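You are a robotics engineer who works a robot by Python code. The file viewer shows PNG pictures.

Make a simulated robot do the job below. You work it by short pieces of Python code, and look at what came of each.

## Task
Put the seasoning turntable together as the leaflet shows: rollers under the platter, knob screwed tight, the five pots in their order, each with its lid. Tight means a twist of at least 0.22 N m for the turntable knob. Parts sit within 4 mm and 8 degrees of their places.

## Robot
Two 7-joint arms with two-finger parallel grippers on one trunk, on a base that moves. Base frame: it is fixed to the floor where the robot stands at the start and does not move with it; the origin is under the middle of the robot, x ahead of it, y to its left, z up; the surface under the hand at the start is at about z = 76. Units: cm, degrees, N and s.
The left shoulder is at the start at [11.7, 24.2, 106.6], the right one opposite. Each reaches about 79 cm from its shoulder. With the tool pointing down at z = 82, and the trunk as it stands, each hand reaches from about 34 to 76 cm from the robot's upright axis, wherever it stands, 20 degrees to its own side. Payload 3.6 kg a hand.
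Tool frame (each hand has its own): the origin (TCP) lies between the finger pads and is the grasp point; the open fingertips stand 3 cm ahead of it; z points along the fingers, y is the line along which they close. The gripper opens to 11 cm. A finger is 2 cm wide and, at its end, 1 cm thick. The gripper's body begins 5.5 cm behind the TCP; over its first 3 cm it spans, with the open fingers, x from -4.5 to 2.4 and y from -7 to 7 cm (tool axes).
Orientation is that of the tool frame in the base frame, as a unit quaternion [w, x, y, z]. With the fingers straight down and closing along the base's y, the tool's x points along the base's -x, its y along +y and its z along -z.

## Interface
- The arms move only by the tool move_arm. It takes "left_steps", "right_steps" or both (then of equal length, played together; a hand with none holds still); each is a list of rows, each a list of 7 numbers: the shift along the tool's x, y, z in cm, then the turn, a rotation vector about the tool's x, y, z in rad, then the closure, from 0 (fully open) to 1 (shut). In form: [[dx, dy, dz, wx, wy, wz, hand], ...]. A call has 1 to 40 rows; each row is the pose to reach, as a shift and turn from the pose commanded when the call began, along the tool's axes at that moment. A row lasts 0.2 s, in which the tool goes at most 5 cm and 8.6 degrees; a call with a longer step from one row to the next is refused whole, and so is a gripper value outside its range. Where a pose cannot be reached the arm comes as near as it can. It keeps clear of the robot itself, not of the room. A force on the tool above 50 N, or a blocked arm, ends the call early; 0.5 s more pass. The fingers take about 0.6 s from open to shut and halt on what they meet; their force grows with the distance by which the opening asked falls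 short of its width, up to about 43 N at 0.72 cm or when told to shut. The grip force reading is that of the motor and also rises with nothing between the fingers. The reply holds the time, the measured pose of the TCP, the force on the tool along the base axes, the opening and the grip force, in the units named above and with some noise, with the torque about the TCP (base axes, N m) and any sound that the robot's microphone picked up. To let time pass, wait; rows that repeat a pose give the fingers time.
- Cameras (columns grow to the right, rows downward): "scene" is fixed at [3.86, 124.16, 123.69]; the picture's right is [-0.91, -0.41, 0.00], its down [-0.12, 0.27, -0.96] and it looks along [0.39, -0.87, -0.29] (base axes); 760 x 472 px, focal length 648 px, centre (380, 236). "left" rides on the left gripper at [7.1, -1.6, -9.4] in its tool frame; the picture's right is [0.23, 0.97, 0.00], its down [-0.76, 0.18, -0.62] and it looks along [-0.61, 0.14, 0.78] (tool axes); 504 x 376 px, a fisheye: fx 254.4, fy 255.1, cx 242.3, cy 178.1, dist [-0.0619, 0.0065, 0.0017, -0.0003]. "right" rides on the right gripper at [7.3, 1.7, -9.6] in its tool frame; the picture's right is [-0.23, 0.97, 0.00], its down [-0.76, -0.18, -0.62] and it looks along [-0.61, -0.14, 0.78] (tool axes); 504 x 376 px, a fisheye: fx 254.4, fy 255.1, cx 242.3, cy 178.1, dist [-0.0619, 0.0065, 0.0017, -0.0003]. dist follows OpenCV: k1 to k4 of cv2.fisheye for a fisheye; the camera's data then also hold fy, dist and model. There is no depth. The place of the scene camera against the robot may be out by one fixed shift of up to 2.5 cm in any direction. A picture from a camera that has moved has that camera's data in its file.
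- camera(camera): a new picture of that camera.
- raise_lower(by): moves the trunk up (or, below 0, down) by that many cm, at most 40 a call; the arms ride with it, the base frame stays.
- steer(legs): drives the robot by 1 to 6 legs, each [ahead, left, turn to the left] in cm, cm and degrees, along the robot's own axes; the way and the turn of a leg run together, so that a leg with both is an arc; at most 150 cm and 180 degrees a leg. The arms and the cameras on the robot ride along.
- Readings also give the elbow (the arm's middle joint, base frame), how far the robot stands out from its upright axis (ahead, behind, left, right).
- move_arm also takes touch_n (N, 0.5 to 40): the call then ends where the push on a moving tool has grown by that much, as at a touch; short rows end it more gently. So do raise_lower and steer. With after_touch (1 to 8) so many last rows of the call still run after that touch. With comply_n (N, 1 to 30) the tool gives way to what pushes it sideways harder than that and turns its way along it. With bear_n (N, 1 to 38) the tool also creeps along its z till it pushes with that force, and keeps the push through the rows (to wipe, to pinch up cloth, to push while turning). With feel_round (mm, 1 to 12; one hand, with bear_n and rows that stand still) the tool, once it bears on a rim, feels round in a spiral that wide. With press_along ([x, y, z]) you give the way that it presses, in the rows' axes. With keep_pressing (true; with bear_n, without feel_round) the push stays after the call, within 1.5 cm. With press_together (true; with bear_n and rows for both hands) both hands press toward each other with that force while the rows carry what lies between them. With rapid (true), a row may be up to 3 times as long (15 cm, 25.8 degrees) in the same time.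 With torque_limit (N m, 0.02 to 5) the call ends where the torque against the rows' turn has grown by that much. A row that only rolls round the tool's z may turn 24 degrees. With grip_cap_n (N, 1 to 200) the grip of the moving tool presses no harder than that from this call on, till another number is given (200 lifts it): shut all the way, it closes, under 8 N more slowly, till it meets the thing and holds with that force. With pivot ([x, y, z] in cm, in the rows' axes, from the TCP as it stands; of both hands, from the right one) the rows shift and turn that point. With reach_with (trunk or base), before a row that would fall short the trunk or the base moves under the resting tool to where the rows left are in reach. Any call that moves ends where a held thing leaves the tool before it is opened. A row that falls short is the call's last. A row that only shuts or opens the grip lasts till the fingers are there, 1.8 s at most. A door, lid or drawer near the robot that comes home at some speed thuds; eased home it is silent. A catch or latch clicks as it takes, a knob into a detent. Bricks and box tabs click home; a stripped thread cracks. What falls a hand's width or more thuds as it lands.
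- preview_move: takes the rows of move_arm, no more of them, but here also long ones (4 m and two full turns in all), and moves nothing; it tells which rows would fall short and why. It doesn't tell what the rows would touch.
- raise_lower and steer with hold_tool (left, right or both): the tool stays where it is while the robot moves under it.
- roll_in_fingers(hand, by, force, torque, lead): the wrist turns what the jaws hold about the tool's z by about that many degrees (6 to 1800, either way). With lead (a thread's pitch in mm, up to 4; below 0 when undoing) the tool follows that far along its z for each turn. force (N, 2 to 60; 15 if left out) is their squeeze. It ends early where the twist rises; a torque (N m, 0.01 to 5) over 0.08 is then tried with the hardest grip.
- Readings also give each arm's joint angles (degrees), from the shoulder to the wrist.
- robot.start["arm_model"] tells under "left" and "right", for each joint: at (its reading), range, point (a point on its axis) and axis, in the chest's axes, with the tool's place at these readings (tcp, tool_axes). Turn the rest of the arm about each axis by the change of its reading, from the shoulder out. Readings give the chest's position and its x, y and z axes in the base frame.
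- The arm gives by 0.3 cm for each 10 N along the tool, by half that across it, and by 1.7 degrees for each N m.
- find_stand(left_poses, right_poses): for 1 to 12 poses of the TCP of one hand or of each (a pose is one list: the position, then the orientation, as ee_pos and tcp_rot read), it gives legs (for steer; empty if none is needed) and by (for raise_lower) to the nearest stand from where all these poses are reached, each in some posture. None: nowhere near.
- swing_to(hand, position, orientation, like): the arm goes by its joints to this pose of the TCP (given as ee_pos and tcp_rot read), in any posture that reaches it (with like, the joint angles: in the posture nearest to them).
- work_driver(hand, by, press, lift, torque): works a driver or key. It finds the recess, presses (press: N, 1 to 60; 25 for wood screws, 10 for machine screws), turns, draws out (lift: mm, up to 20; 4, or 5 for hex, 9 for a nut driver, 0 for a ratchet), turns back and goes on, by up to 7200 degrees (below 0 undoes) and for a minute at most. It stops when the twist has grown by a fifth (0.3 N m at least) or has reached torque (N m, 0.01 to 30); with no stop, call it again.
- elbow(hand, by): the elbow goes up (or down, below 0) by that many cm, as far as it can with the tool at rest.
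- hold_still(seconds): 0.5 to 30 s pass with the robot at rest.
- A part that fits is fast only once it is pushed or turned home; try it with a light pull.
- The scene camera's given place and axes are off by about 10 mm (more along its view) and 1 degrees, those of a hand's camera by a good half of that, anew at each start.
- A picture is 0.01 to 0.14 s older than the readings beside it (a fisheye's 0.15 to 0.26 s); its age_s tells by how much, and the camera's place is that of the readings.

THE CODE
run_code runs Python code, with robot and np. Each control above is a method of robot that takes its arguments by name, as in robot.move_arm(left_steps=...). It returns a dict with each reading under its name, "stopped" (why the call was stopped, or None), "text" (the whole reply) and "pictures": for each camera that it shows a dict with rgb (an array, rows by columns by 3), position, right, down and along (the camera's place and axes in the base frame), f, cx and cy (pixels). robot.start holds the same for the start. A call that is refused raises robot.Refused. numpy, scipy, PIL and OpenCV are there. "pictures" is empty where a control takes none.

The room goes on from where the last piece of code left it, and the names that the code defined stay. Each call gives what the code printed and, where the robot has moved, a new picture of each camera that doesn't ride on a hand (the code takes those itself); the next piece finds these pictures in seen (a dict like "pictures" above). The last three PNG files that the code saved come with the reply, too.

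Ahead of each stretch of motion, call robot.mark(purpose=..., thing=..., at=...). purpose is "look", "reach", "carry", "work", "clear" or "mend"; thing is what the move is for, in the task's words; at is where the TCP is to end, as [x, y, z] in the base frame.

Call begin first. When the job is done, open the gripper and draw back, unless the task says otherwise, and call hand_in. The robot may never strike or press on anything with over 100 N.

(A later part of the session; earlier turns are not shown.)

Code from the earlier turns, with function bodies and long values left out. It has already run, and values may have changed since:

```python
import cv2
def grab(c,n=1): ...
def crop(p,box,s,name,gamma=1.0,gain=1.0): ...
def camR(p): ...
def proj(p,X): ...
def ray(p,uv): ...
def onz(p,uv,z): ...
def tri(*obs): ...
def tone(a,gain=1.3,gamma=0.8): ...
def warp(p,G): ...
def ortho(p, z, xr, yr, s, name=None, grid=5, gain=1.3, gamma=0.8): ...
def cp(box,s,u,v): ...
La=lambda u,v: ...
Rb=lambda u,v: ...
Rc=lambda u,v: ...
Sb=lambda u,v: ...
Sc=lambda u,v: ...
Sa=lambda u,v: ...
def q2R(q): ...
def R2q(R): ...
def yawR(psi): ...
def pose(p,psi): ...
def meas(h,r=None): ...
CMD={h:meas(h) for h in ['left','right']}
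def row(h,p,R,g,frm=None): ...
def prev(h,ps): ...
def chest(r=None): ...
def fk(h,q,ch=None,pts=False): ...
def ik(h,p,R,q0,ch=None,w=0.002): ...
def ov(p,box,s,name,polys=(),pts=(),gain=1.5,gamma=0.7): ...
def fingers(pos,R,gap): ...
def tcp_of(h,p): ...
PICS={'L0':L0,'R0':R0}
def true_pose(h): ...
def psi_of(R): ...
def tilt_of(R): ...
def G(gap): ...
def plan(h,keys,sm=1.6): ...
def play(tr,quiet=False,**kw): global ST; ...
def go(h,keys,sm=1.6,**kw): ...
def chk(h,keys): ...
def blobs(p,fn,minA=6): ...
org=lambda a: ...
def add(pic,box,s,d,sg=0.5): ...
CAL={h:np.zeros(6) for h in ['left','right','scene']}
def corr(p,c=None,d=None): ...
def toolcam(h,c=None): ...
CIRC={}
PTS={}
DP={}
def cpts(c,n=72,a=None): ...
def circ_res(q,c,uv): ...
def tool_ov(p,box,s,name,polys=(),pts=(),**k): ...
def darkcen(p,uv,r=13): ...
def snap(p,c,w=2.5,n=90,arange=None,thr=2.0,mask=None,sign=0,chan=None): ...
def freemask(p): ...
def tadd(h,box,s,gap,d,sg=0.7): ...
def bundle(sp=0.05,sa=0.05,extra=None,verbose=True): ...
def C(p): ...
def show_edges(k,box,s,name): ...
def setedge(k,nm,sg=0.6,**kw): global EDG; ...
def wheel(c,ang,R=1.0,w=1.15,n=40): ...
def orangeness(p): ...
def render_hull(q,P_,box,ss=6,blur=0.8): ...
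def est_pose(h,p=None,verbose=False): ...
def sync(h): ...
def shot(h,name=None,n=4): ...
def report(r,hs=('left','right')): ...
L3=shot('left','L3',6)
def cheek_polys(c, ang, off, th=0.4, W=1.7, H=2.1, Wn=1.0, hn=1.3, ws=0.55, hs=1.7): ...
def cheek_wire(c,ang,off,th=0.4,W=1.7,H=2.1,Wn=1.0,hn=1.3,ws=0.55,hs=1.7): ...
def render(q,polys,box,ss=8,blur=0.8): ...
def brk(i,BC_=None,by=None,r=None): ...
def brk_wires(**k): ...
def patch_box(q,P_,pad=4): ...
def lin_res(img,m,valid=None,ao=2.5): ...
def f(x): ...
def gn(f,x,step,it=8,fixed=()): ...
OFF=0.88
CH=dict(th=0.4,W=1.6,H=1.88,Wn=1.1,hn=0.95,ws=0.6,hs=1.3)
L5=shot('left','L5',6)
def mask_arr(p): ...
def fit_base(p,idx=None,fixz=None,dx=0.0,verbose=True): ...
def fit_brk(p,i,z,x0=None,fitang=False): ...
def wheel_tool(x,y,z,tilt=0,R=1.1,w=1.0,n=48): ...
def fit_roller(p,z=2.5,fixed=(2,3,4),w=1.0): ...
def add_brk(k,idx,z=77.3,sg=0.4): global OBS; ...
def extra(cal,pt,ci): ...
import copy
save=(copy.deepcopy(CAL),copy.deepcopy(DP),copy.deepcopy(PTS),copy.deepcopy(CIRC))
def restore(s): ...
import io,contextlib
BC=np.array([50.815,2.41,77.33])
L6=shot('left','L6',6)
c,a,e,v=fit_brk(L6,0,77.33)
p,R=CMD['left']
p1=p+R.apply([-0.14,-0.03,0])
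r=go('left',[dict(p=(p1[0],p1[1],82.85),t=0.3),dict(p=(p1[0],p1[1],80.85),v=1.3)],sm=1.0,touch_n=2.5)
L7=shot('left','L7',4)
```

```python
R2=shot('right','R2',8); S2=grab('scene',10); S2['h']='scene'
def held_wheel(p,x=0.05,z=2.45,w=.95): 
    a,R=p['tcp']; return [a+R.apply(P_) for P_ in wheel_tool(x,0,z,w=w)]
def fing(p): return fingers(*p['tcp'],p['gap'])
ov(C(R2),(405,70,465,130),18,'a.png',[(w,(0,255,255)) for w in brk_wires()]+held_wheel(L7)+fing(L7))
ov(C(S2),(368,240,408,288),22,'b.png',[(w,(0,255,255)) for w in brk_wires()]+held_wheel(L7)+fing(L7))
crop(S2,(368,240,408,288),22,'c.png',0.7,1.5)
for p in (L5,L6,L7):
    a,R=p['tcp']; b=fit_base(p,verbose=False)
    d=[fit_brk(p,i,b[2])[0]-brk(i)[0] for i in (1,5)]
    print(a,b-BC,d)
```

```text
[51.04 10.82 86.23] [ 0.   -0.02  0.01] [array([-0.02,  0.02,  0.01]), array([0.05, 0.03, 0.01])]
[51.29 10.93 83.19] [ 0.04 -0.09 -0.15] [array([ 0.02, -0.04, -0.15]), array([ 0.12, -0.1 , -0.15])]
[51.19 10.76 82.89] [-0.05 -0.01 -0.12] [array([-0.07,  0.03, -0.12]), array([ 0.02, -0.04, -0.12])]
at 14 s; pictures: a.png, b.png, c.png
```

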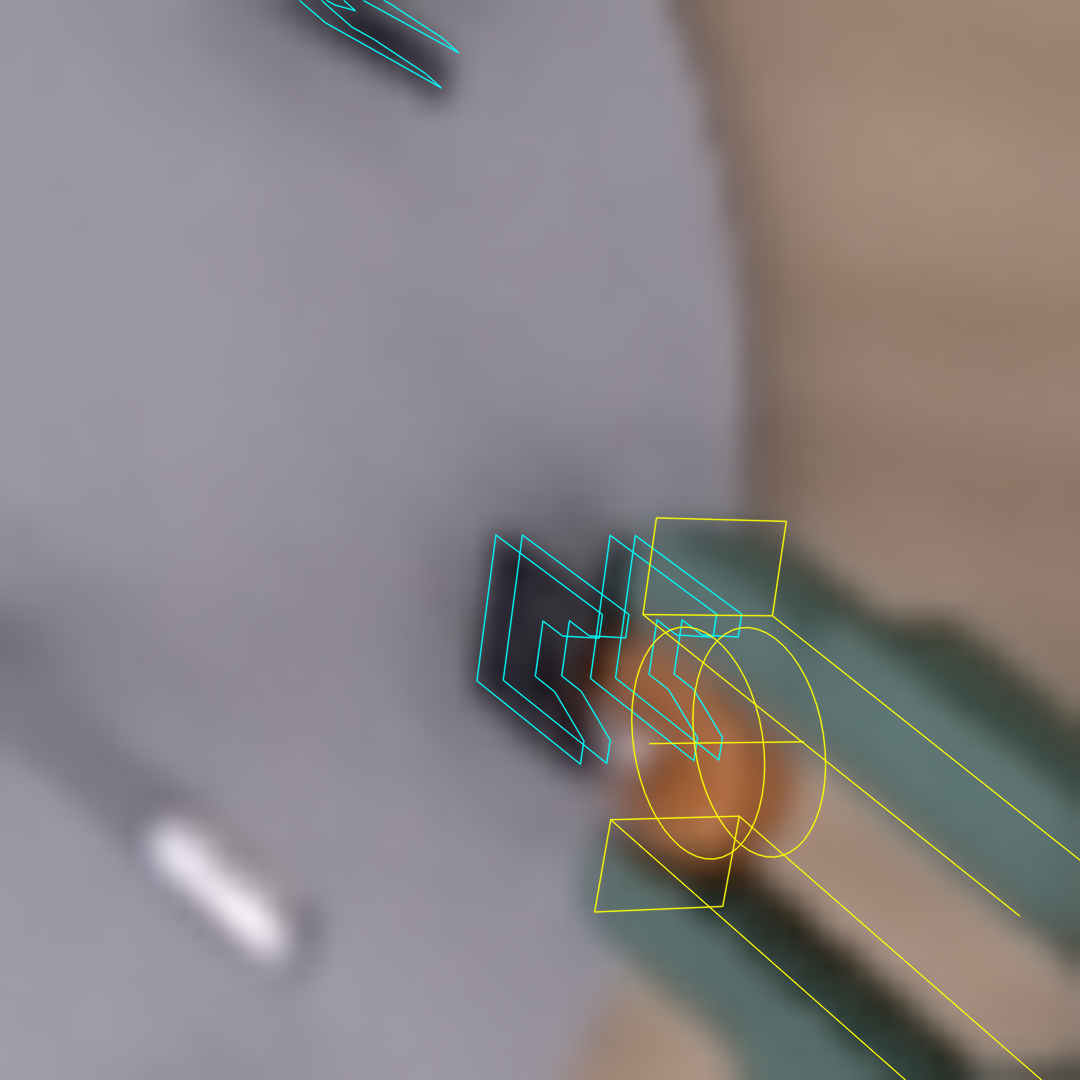

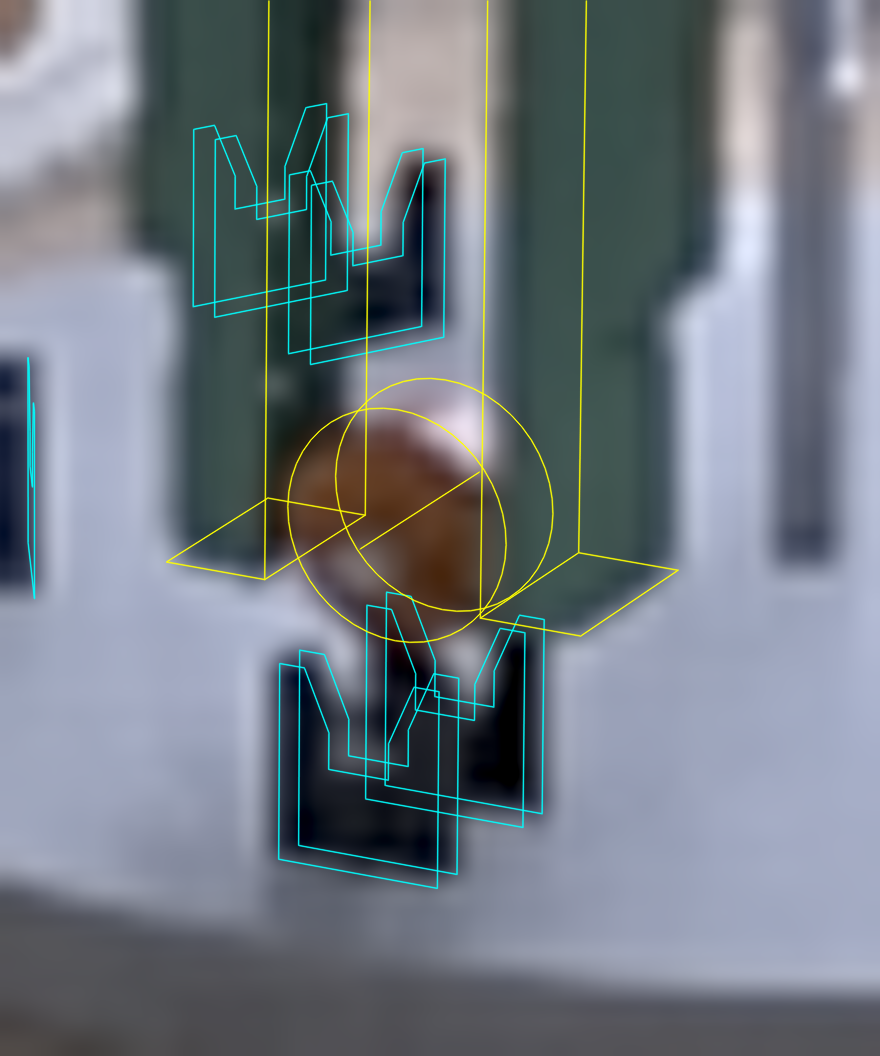

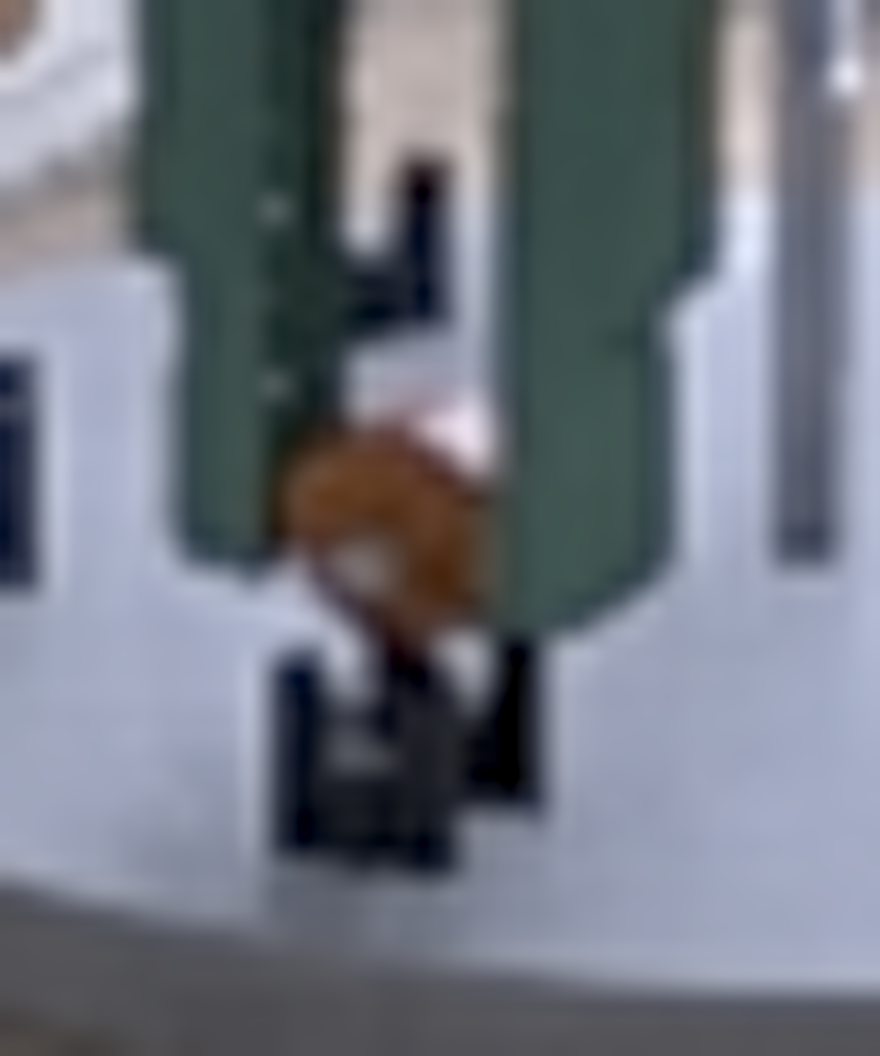

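```python
p,R=CMD['left']; p1=p+R.apply([0.28,0.0,0])
robot.mark(purpose='mend',thing='roller 1',at=[p1[0],p1[1],81.05])
r=go('left',[dict(p=(p1[0],p1[1],82.95),t=0.3),dict(p=(p1[0],p1[1],80.85),v=1.3)],sm=1.0,touch_n=3)
L8=shot('left','L8',4); R3=shot('right','R3',6); S3=grab('scene',6); S3['h']='scene'
ov(C('L8'),(170,90,310,210),9,'a.png',brk_wires())
ov(C(R3),(405,70,465,130),14,'b.png',[(w,(0,255,255)) for w in brk_wires()]+held_wheel(L8,-.05,2.6)+fing(L8))
crop(S3,(368,245,408,288),20,'c.png',0.7,1.5)
```

```text
t 15.5 stopped: stopped in row 6 (left hand): the force on the tool changed by as much as was asked; the commanded pose now lies on the row's line, as far along as the tool got
 cam [51.29 11.11 82.54] [0.06 0.04] -93.14  ee [51.35 11.05 82.57] [0.08 0.08] -93.08  fk [51.16 11.01 82.44] [0.11 0.15] -93.10
left pos [51.28 11.06 82.53] psi -93.1 tilt [0.08 0.08] err [0.08 0.02 1.68] F [-0.3, -0.2, -0.6] M [0.01, 0.02, 0.01] gap 2.17 gF 7.6 q [111.2, 32.6, -89.3, 110.2, 127.1, -110.9, 20.5]
{'stopped in row 6 (left hand)': "the force on the tool changed by as much as was asked; the commanded pose now lies on the row's line, as far along as the tool got"}
at 15 s; pictures: scene, a.png, b.png, c.png
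```

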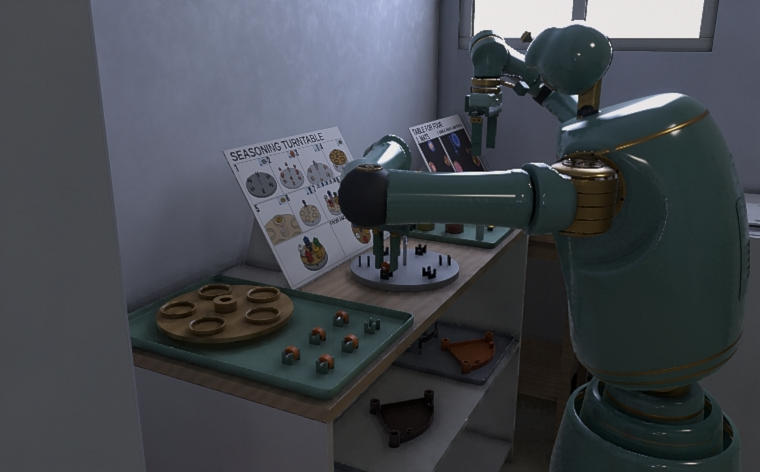

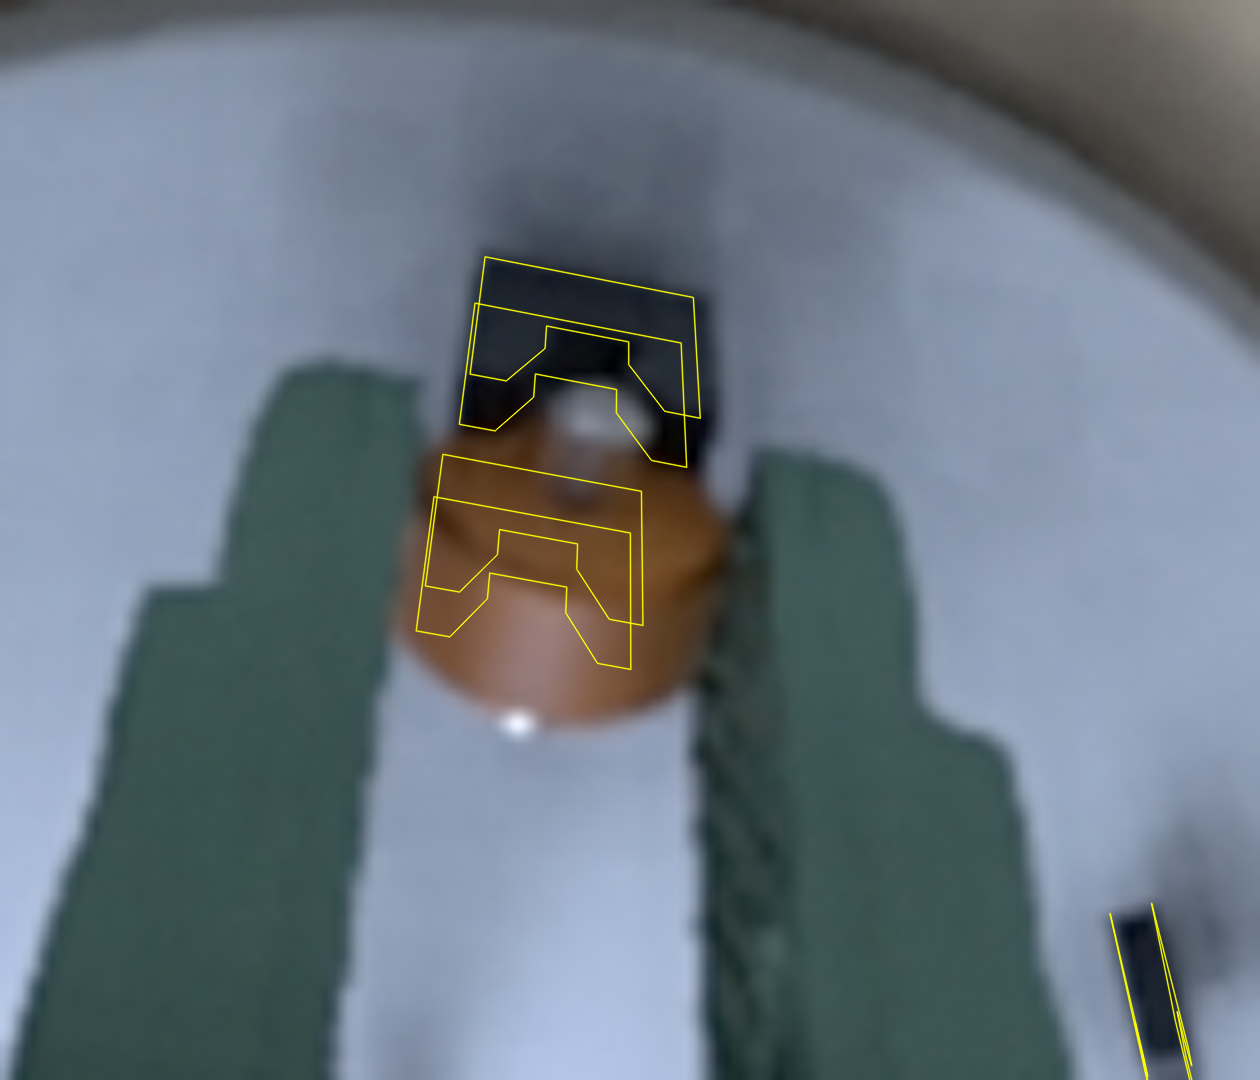

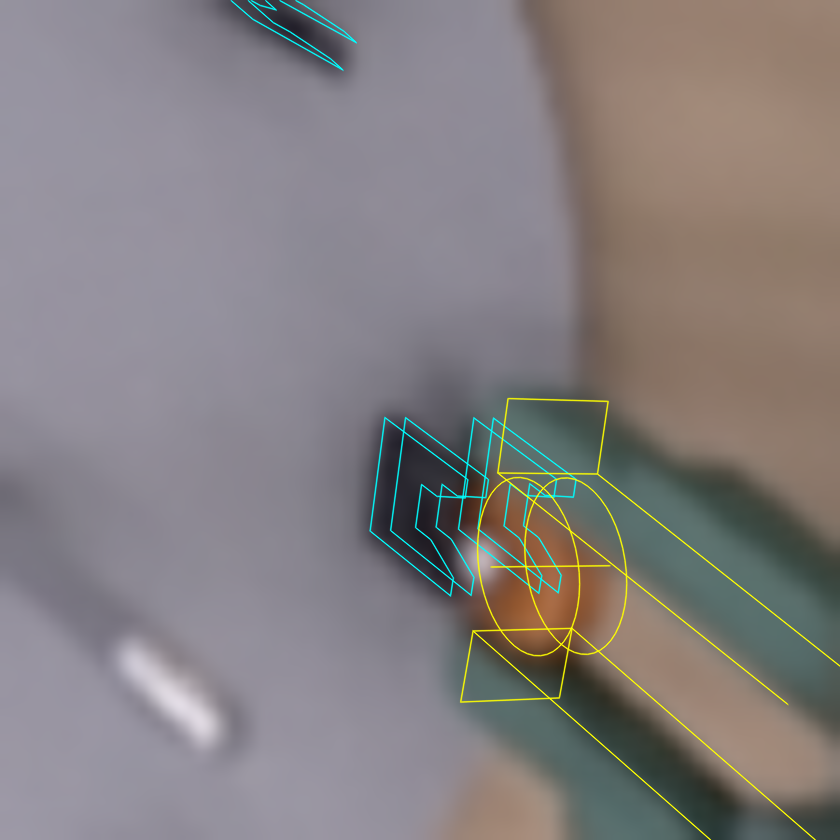

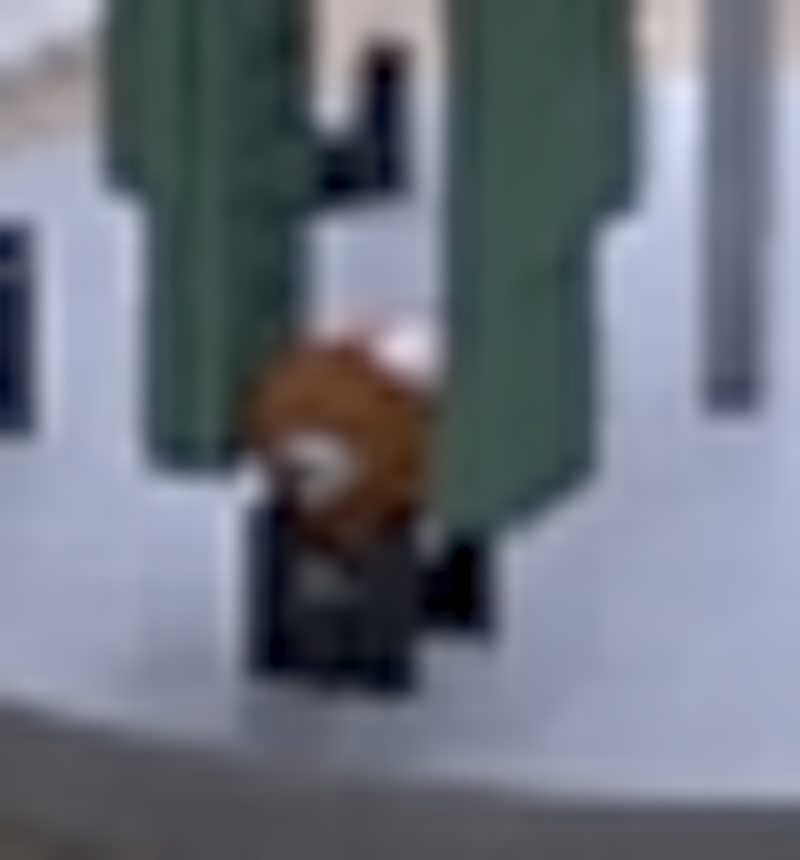

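```python
p,R=CMD['left']
robot.mark(purpose='carry',thing='roller 1',at=[p[0],p[1],81.05])
r=play({'left':[(p-[0,0,.25],R,1.0)]*3})
print(r['text'])
L9=shot('left','L9',4)
ov(C('L9'),(170,90,310,210),9,'a.png',brk_wires())
```

```text
t 16.1 stopped: None
 cam [51.26 11.01 82.34] [-0.02 -0.03] -93.16  ee [51.3  11.1  82.23] [0.08 0.08] -93.08  fk [51.16 11.02 82.18] [0.03 0.09] -93.10
left pos [51.25 11.05 82.26] psi -93.1 tilt [0.03 0.04] err [-0.03 -0.02 -0.02] F [-0.3, -2.4, 1.2] M [-0.06, 0.03, 0.02] gap 2.17 gF 8.0 q [110.8, 32.7, -89.3, 110.2, 126.7, -110.7, 20.3]
{'left_mean force': [0.04, -1.79, 0.87], 'right_mean force': [0.73, -0.23, 0.31]}
time_s: 16.1
left_ee_pos: [51.3, 11.1, 82.23]
left_tcp_rot: [0.0, 0.726, 0.688, 0.001]
left_contact_force: [-0.3, -2.4, 1.2]
left_mean force: [0.04, -1.79, 0.87]
left_moment: [-0.06, 0.03, 0.02]
left_finger_gap: 2.17
left_grip_force: 8.0
left_joint angles: [110.8, 32.7, -89.3, 110.2, 126.7, -110.7, 20.3]
left_elbow: [42.1, 38.56, 100.8]
right_ee_pos: [41.53, -21.64, 101.55]
right_tcp_rot: [-0.002, 0.001, 1.0, 0.001]
right_contact_force: [-0.1, -0.5, 0.6]
right_mean force: [0.73, -0.23, 0.31]
right_moment: [-0.01, -0.01, -0.02]
right_finger_gap: 11.0
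right_grip_force: 0.1
right_joint angles: [141.2, 53.2, -83.4, 122.6, -105.3, 133.1, -153.9]
right_elbow: [32.03, -47.08, 111.44]
left joints allow a turn about the tool's z of: [220.0, -190.0]
trunk travel left (down, up): [-12.5, 63.8]
robot x, y, heading: [0.06, 0.04, 0.1]
stands out: [57.0, 27.0, 44.4, 53.9]
chest position: [12.42, -0.1, 101.06]
chest axes: [[0.9384, 0.0, -0.3457], [0.0001, 1.0, 0.0003], [0.3457, -0.0003, 0.9384]]
at 16 s; pictures: scene, a.png
```

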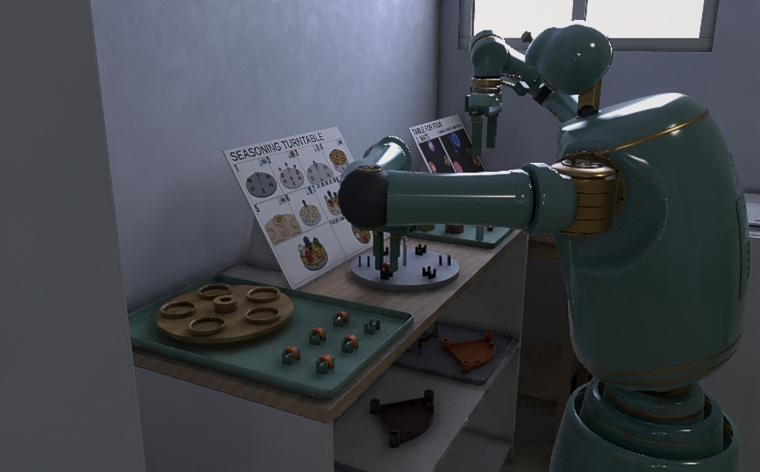

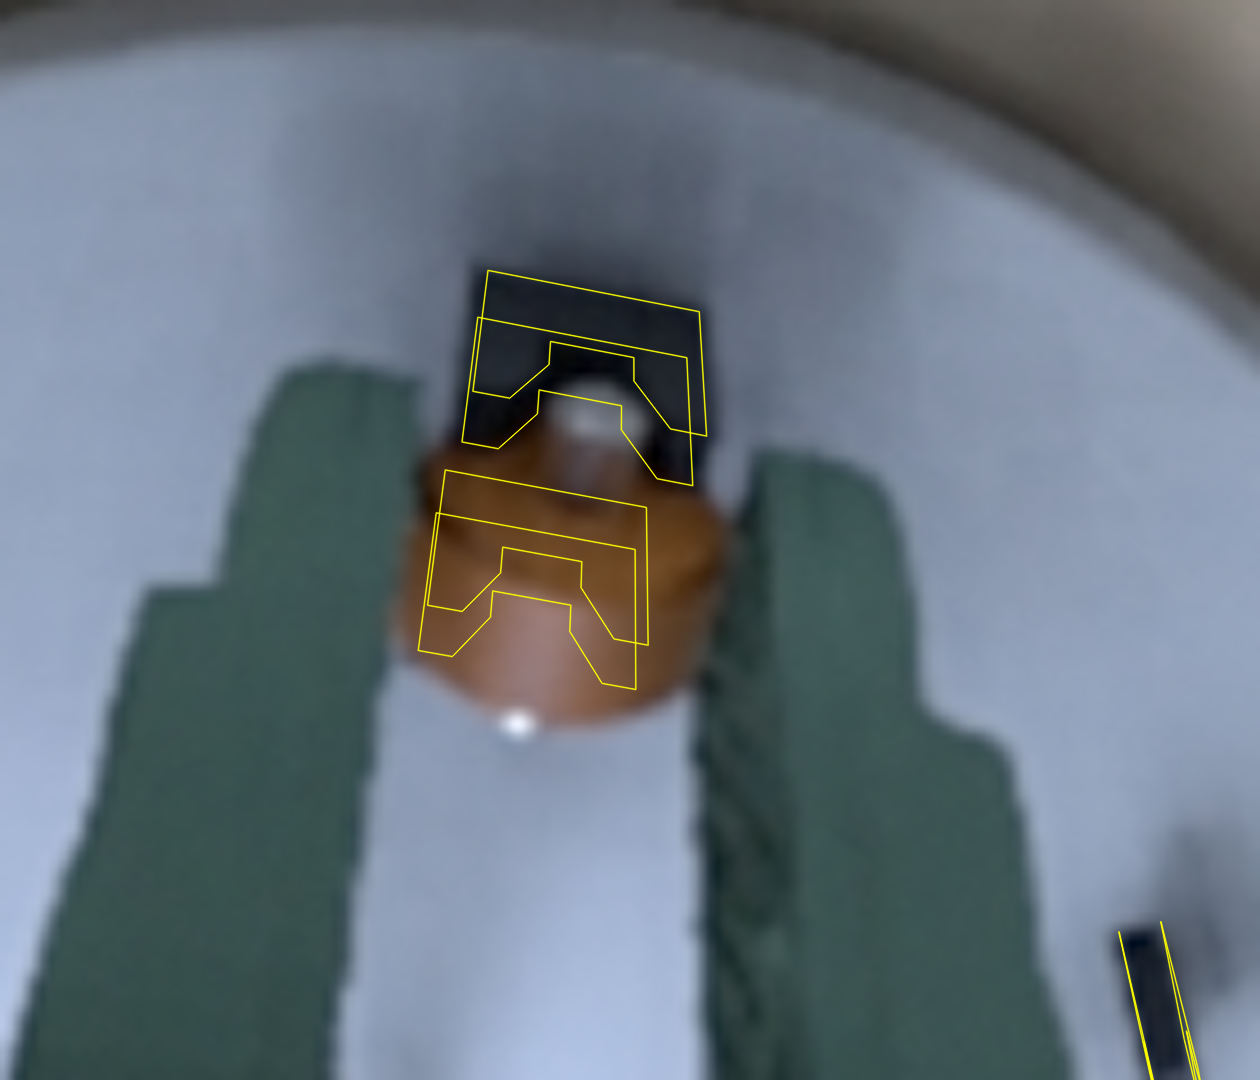

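```python
p,R=CMD['left']; p1=p+R.apply([-0.085,0.0,0])
r=go('left',[dict(p=(p1[0],p1[1],82.1),t=0.2),dict(p=(p1[0],p1[1],80.8),v=1.2)],sm=1.0,touch_n=4)
L10=shot('left','L10',4); S3=grab('scene',6); S3['h']='scene'
ov(C('L10'),(170,90,310,210),9,'a.png',brk_wires())
crop(L10,(170,90,310,210),9,'b.png',0.7,1.5)
crop(S3,(368,245,408,288),20,'c.png',0.7,1.5)
```

```text
t 18.0 stopped: stopped in row 7 (left hand): the force on the tool changed by as much as was asked; the commanded pose now lies on the row's line, as far along as the tool got
 cam [51.31 10.94 81.37] [ 0.08 -0.04] -93.13  ee [51.25 11.03 81.35] [0.09 0.24] -93.08  fk [51.16 10.96 81.37] [0.03 0.15] -93.08
left pos [51.25 10.98 81.36] psi -93.1 tilt [0.07 0.11] err [-0.03 -0.    0.56] F [-1.4, 0.4, 0.3] M [0.04, 0.04, 0.0] gap 2.17 gF 7.1 q [109.8, 32.5, -89.6, 110.1, 125.3, -110.1, 20.1]
{'stopped in row 7 (left hand)': "the force on the tool changed by as much as was asked; the commanded pose now lies on the row's line, as far along as the tool got"}
at 18 s; pictures: scene, a.png, b.png, c.png
```

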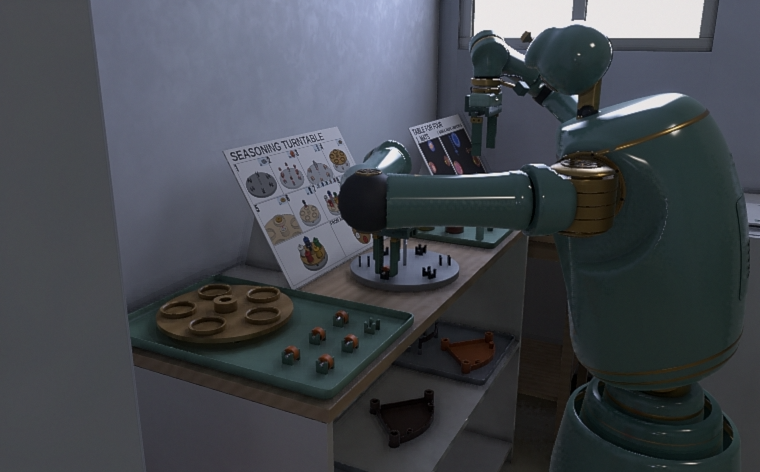

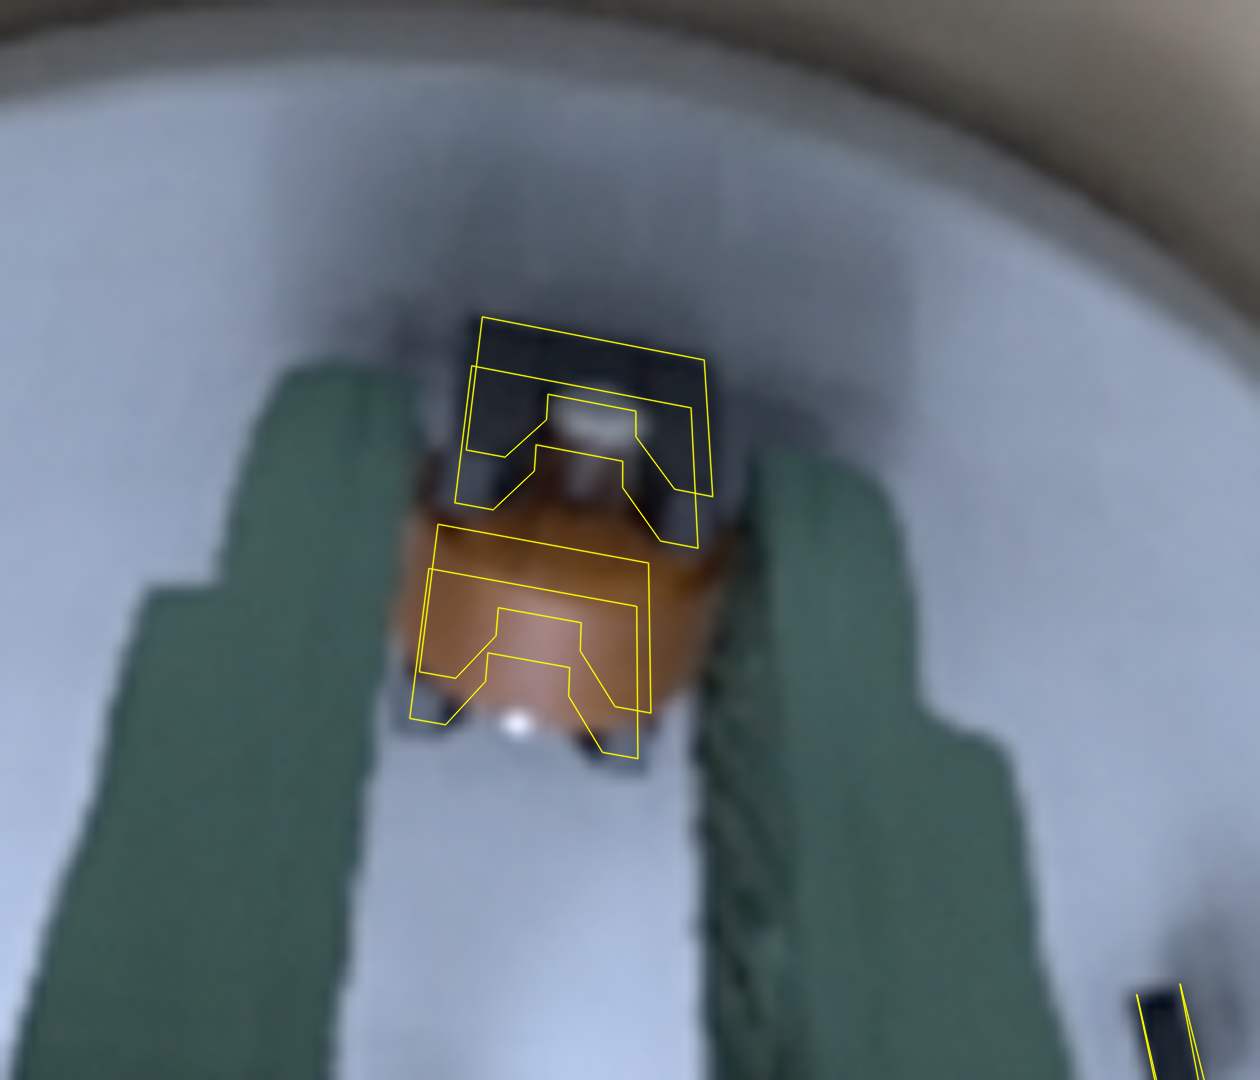

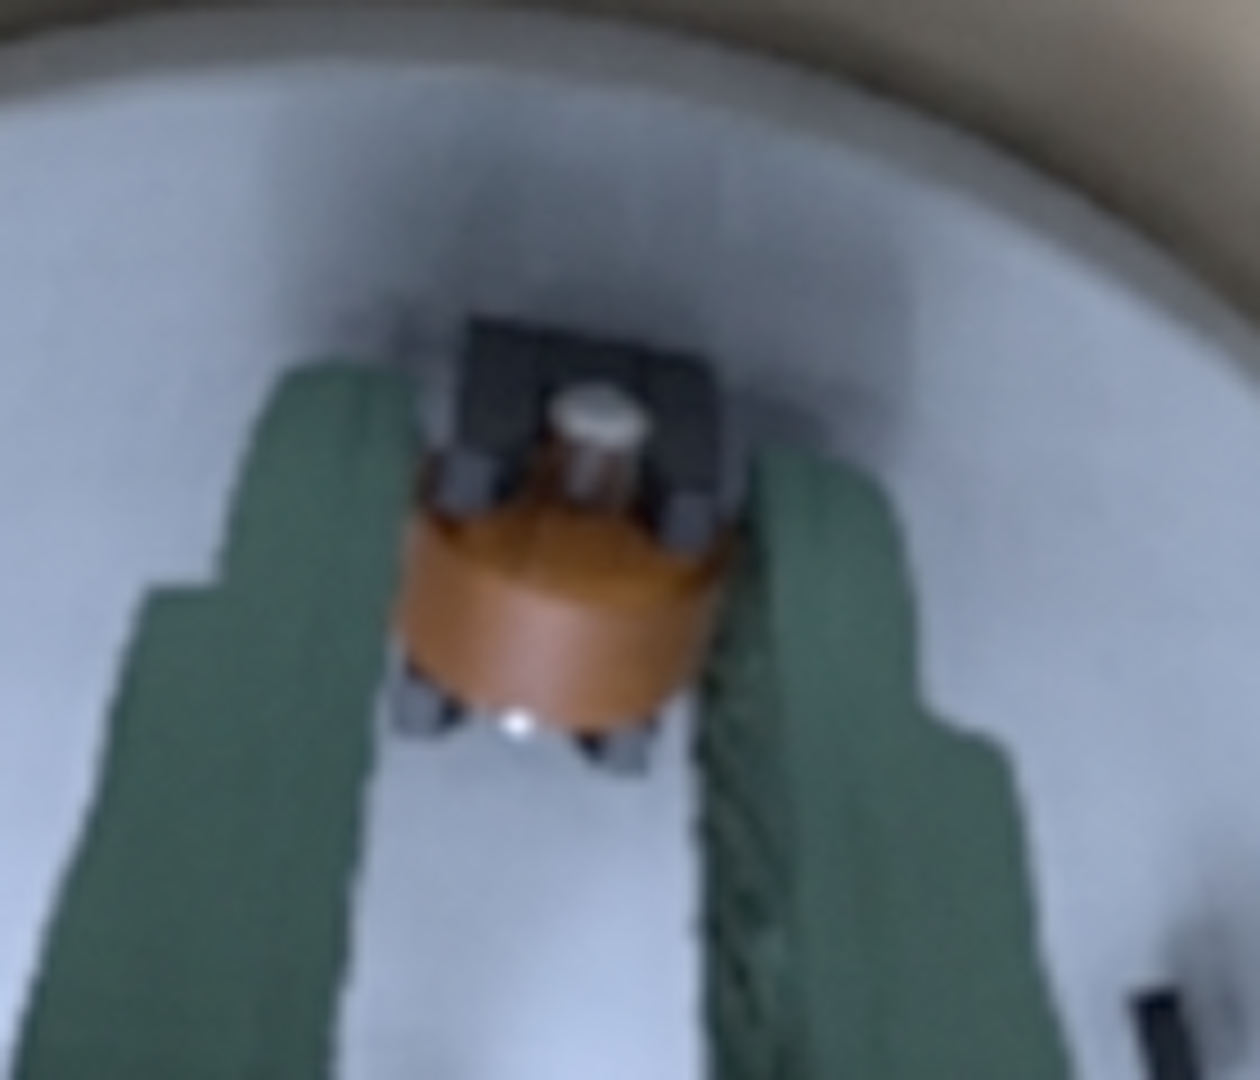

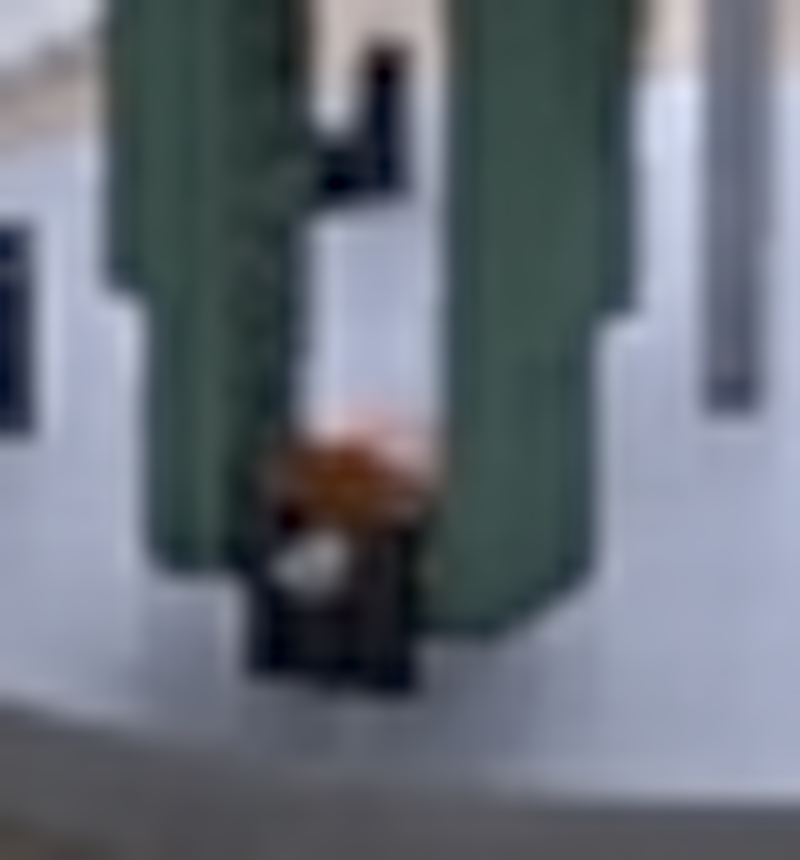

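```python
def validmask(p,box):
    A=np.asarray(p['rgb'],np.float32)[box[1]:box[3],box[0]:box[2]]
    return (mask_arr(p)[box[1]:box[3],box[0]:box[2]]>0)&(cv2.dilate((A[...,0]>A[...,2]*1.05).astype(np.uint8),np.ones((5,5),np.uint8))==0)
ZB=77.25
views=[(L5,[0,1,5]),(L6,[0,1,5]),(L7,[0,1,5]),(L8,[1,5]),(L10,[1,5])]
jobs=[]
for j,(p,idx) in enumerate(views):
    q=C(p)
    for i in idx:
        box=patch_box(q,np.concatenate([w for o in(-OFF,OFF) for w in cheek_polys(*brk(i),o,**CH)]),4)
        jobs.append((j,q,i,box,np.asarray(p['rgb'],np.float32)[box[1]:box[3],box[0]:box[2],2],validmask(p,box)))
def f(x):
    res=[]
    for j,q,i,box,img,val in jobs:
        c,a=brk(i,np.r_[BC[:2],ZB]+np.r_[x[7+2*j:9+2*j],0],x[5]*10,8.5)
        m=render(q,[w for o in(-x[0],x[0]) for w in cheek_polys(c,a,o,th=x[1],W=x[2],H=x[3],Wn=x[4],hn=x[6],ws=0.7,hs=1.45)],box,ss=6,blur=0.7)
        res.append(lin_res(img,m,val,ao=4))
    return np.concatenate(res)
x,e=gn(f,[.88,.4,1.7,1.95,1.1,8.725,1.0]+[0]*10,0.04,it=5); print(x,e)
ortho(C(L10),79.25,(49,53.5),(8.5,13.5),200,'a.png',grid=0.5,gain=2)
ortho(C(L5),79.25,(49,53.5),(8.5,13.5),200,'b.png',grid=0.5,gain=2)
```

```text
[ 0.9   0.44  1.49  2.06  1.52  8.72  1.32 -0.    0.06  0.03  0.01 -0.06  0.06  0.05  0.08  0.    0.05] 10.671857224752257
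at 18 s; pictures: a.png, b.png
```

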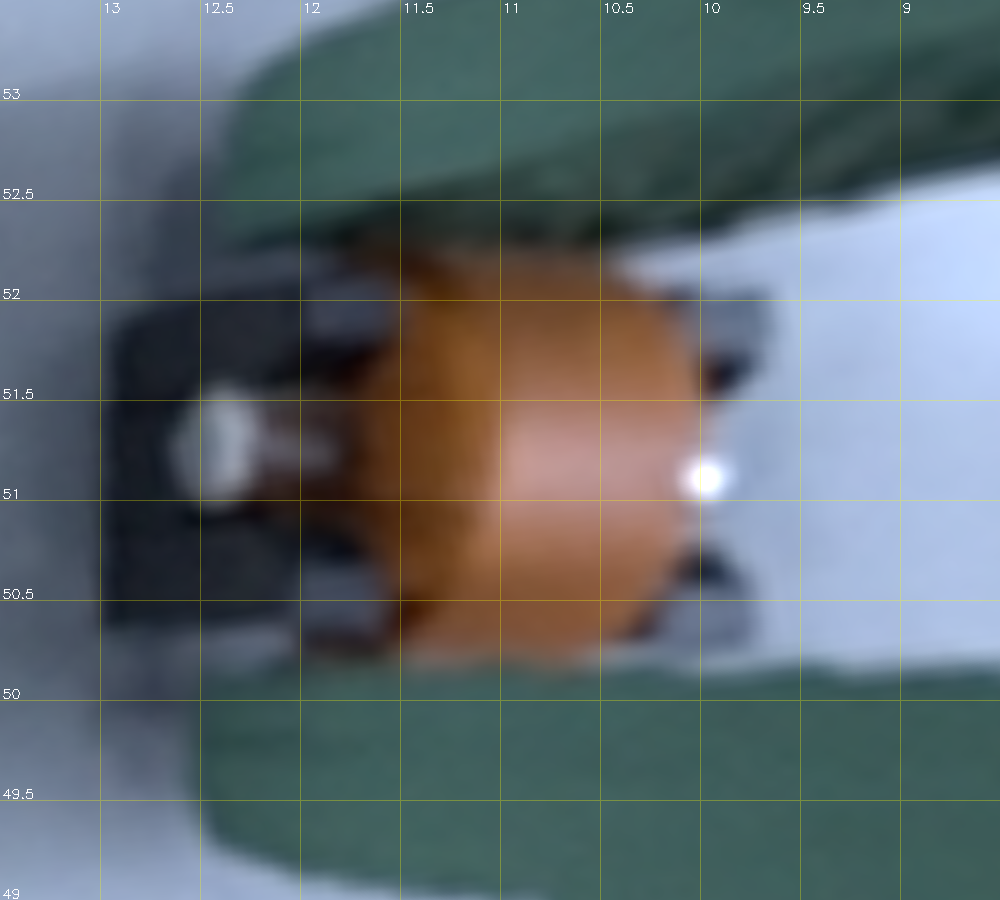

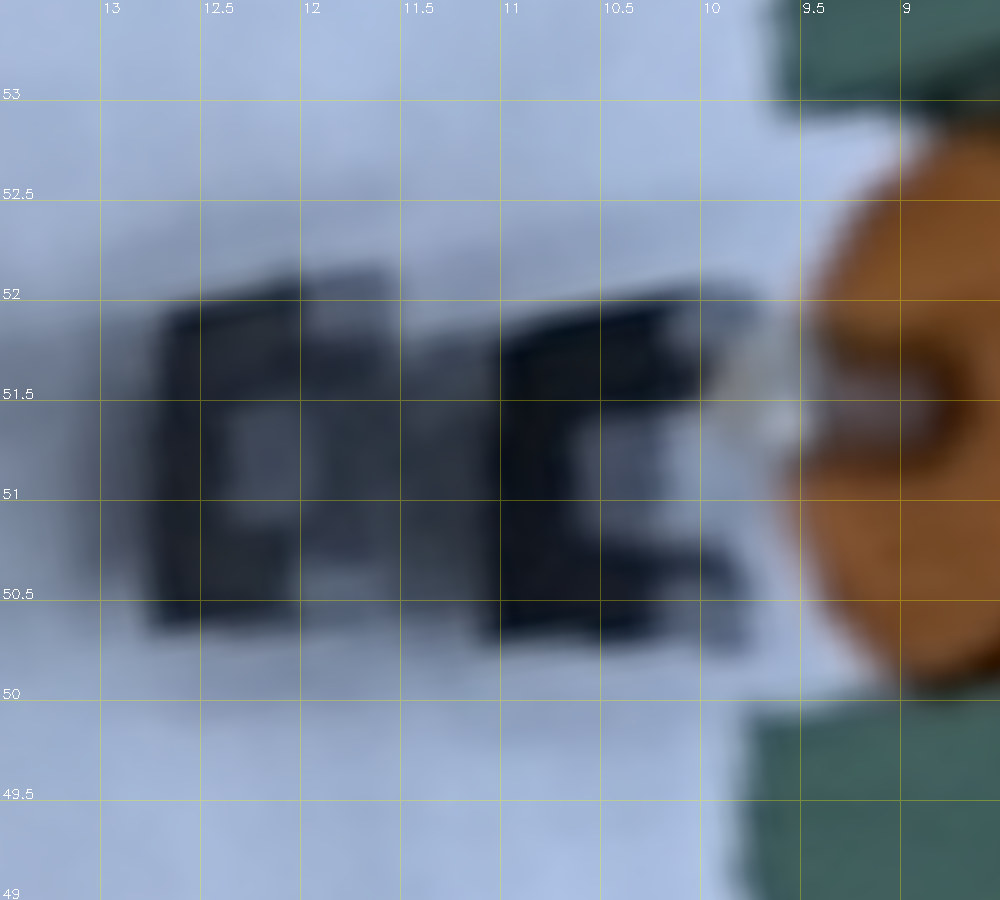

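```python
def base_shift(p,excl=(),verbose=True):
    b=fit_base(p,verbose=False); ds=[b[:2]-BC[:2]]; ws=[1.0]; txt=[]
    q=C(p); H,W=p['rgb'].shape[:2]
    for i in range(6):
        if i in excl: continue
        u=proj(q,brk(i)[0]+[0,0,1])
        if not(15<u[0]<W-15 and 15<u[1]<H-15) or np.hypot(u[0]-242,u[1]-178)>240 or not mask_arr(p)[int(u[1]),int(u[0])]: continue
        c,a,e,v=fit_brk(p,i,b[2])
        txt.append((i,(c-brk(i)[0])[:2].round(2).tolist(),round(float(v),2)))
        if v>0.6: ds.append((c-brk(i)[0])[:2]); ws.append(0.5)
    d=np.average(ds,0,ws)
    if verbose: print('circle',b-BC,txt,'->',d)
    return np.r_[d,b[2]-BC[2]]
for p in (L6,L7,L8,L9,L10):
    d=base_shift(p,(0,)); a,R=p['tcp']; print('   bracket in tool',R.inv().apply(brk(0)[0]+d-a), fit_roller(p,z=2.62,w=.95)[0] if p is L6 else '')
```

```text
circle [ 0.04 -0.09 -0.15] [(1, [0.02, -0.04], 1.0), (5, [0.12, -0.1], 0.65)] -> [ 0.06 -0.08]
   bracket in tool [-0.12  0.    6.02] [-0.01 -0.01  2.62  0.    0.95]
circle [-0.05 -0.01 -0.12] [(1, [-0.07, 0.03], 1.0), (5, [0.02, -0.04], 0.72)] -> [-0.03 -0.01]
   bracket in tool [ 0.12 -0.02  5.68] 
circle [0.05 0.01 0.  ] [(1, [0.03, 0.06], 1.0), (5, [0.14, -0.03], 0.64)] -> [0.07 0.01]
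   bracket in tool [-0.16  0.01  5.19] 
circle [-0.01 -0.01 -0.03] [(1, [-0.03, 0.02], 1.0), (5, [0.08, -0.05], 0.65)] -> [ 0.01 -0.01]
   bracket in tool [-0.16 -0.02  4.96] 
circle [ 0.01 -0.05 -0.09] [(1, [-0.02, -0.0], 0.98), (5, [0.09, -0.07], 0.67)] -> [ 0.02 -0.04]
   bracket in tool [-0.13 -0.    4.13]
at 18 s; pictures: none, as the robot has not moved
```

```python
ROL={k:np.r_[PTS[k][:2],77.5] for k in ['rn0','rn1','rn2','rf0','rf1','rf2']}
def gap_row(h,gap,**kw):
    return play({h:[(CMD[h][0],CMD[h][1],G(gap))]},**kw)
def to_roller(name,n,over=None):
    p,R=CMD['left']; t=ROL[name]
    robot.mark(purpose='clear',thing='roller %d'%(n-1),at=[p[0],p[1],p[2]+3])
    gap_row('left',3.8,quiet=True)
    zc=85.0
    k=[dict(p=(p[0],p[1],zc if over is None else over),v=12)]
    if over is not None: k.append(dict(p=(p[0]+(t[0]-p[0])*.35,p[1]+(t[1]-p[1])*.35,over),v=22))
    k+=[dict(p=(t[0],t[1],84.0),psi=-92.6,gap=4.0,v=22),dict(p=(t[0],t[1],80.12),v=8)]
    robot.mark(purpose='reach',thing='roller %d'%n,at=[t[0],t[1],80.1])
    r=go('left',k,sm=1.4)
    s=shot('left',n=3); x,e=fit_roller_cradle(s); print('roller in tool',x,e)
    return s,x
def fit_roller_cradle(p):
    q=toolcam('left'); z=p['tcp'][0][2]-77.5
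    box=patch_box(q,np.concatenate(wheel_tool(0,0,z)[:2]),7)
    A=np.asarray(p['rgb'],np.float32)[box[1]:box[3],box[0]:box[2]]
    o=(A[...,0]-A[...,2])/(A.sum(2)/3+10); o=np.clip((o+0.1)/0.4,0,1)
    occ=render(q,[np.array([[x,y,zz] for x in(.55,1.4) for y in(-1.1,1.1) for zz in(z-.8,z+1.3)])],box)
    valid=occ<0.05
    def f(x): return (render(q,[np.concatenate(wheel_tool(x[0],x[1],z,0,w=.95)[:2])],box,blur=.7)-o)[valid]
    return gn(f,[0,0],0.03)
print('first roller at pick',fit_roller_cradle(L3))
s,x=to_roller('rf0',2)
crop(s,(170,90,310,210),8,'a.png',0.7,1.5)
S3=grab('scene',6); crop(S3,(345,230,465,290),10,'b.png',0.7,1.5)
```

```text
first roller at pick (array([-0.04,  0.02]), np.float32(0.077128746))
t 21.2 stopped: None
 cam [50.3  32.12 80.21] [ 0.21 -0.3 ] -92.87  ee [50.39 32.2  80.08] [ 0.15 -0.33] -93.00  fk [50.28 32.11 80.04] [ 0.13 -0.17] -92.90
left pos [50.33 32.15 80.12] psi -92.9 tilt [ 0.17 -0.28] err [-0.05  0.13 -0.  ] F [1.1, 0.0, -0.4] M [0.0, 0.01, -0.03] gap 3.91 gF 0.0 q [103.5, 67.2, -84.6, 115.7, 122.8, -109.8, -9.1]
roller in tool [0.01 0.03] 0.07570465
at 21 s; pictures: scene, a.png, b.png
```

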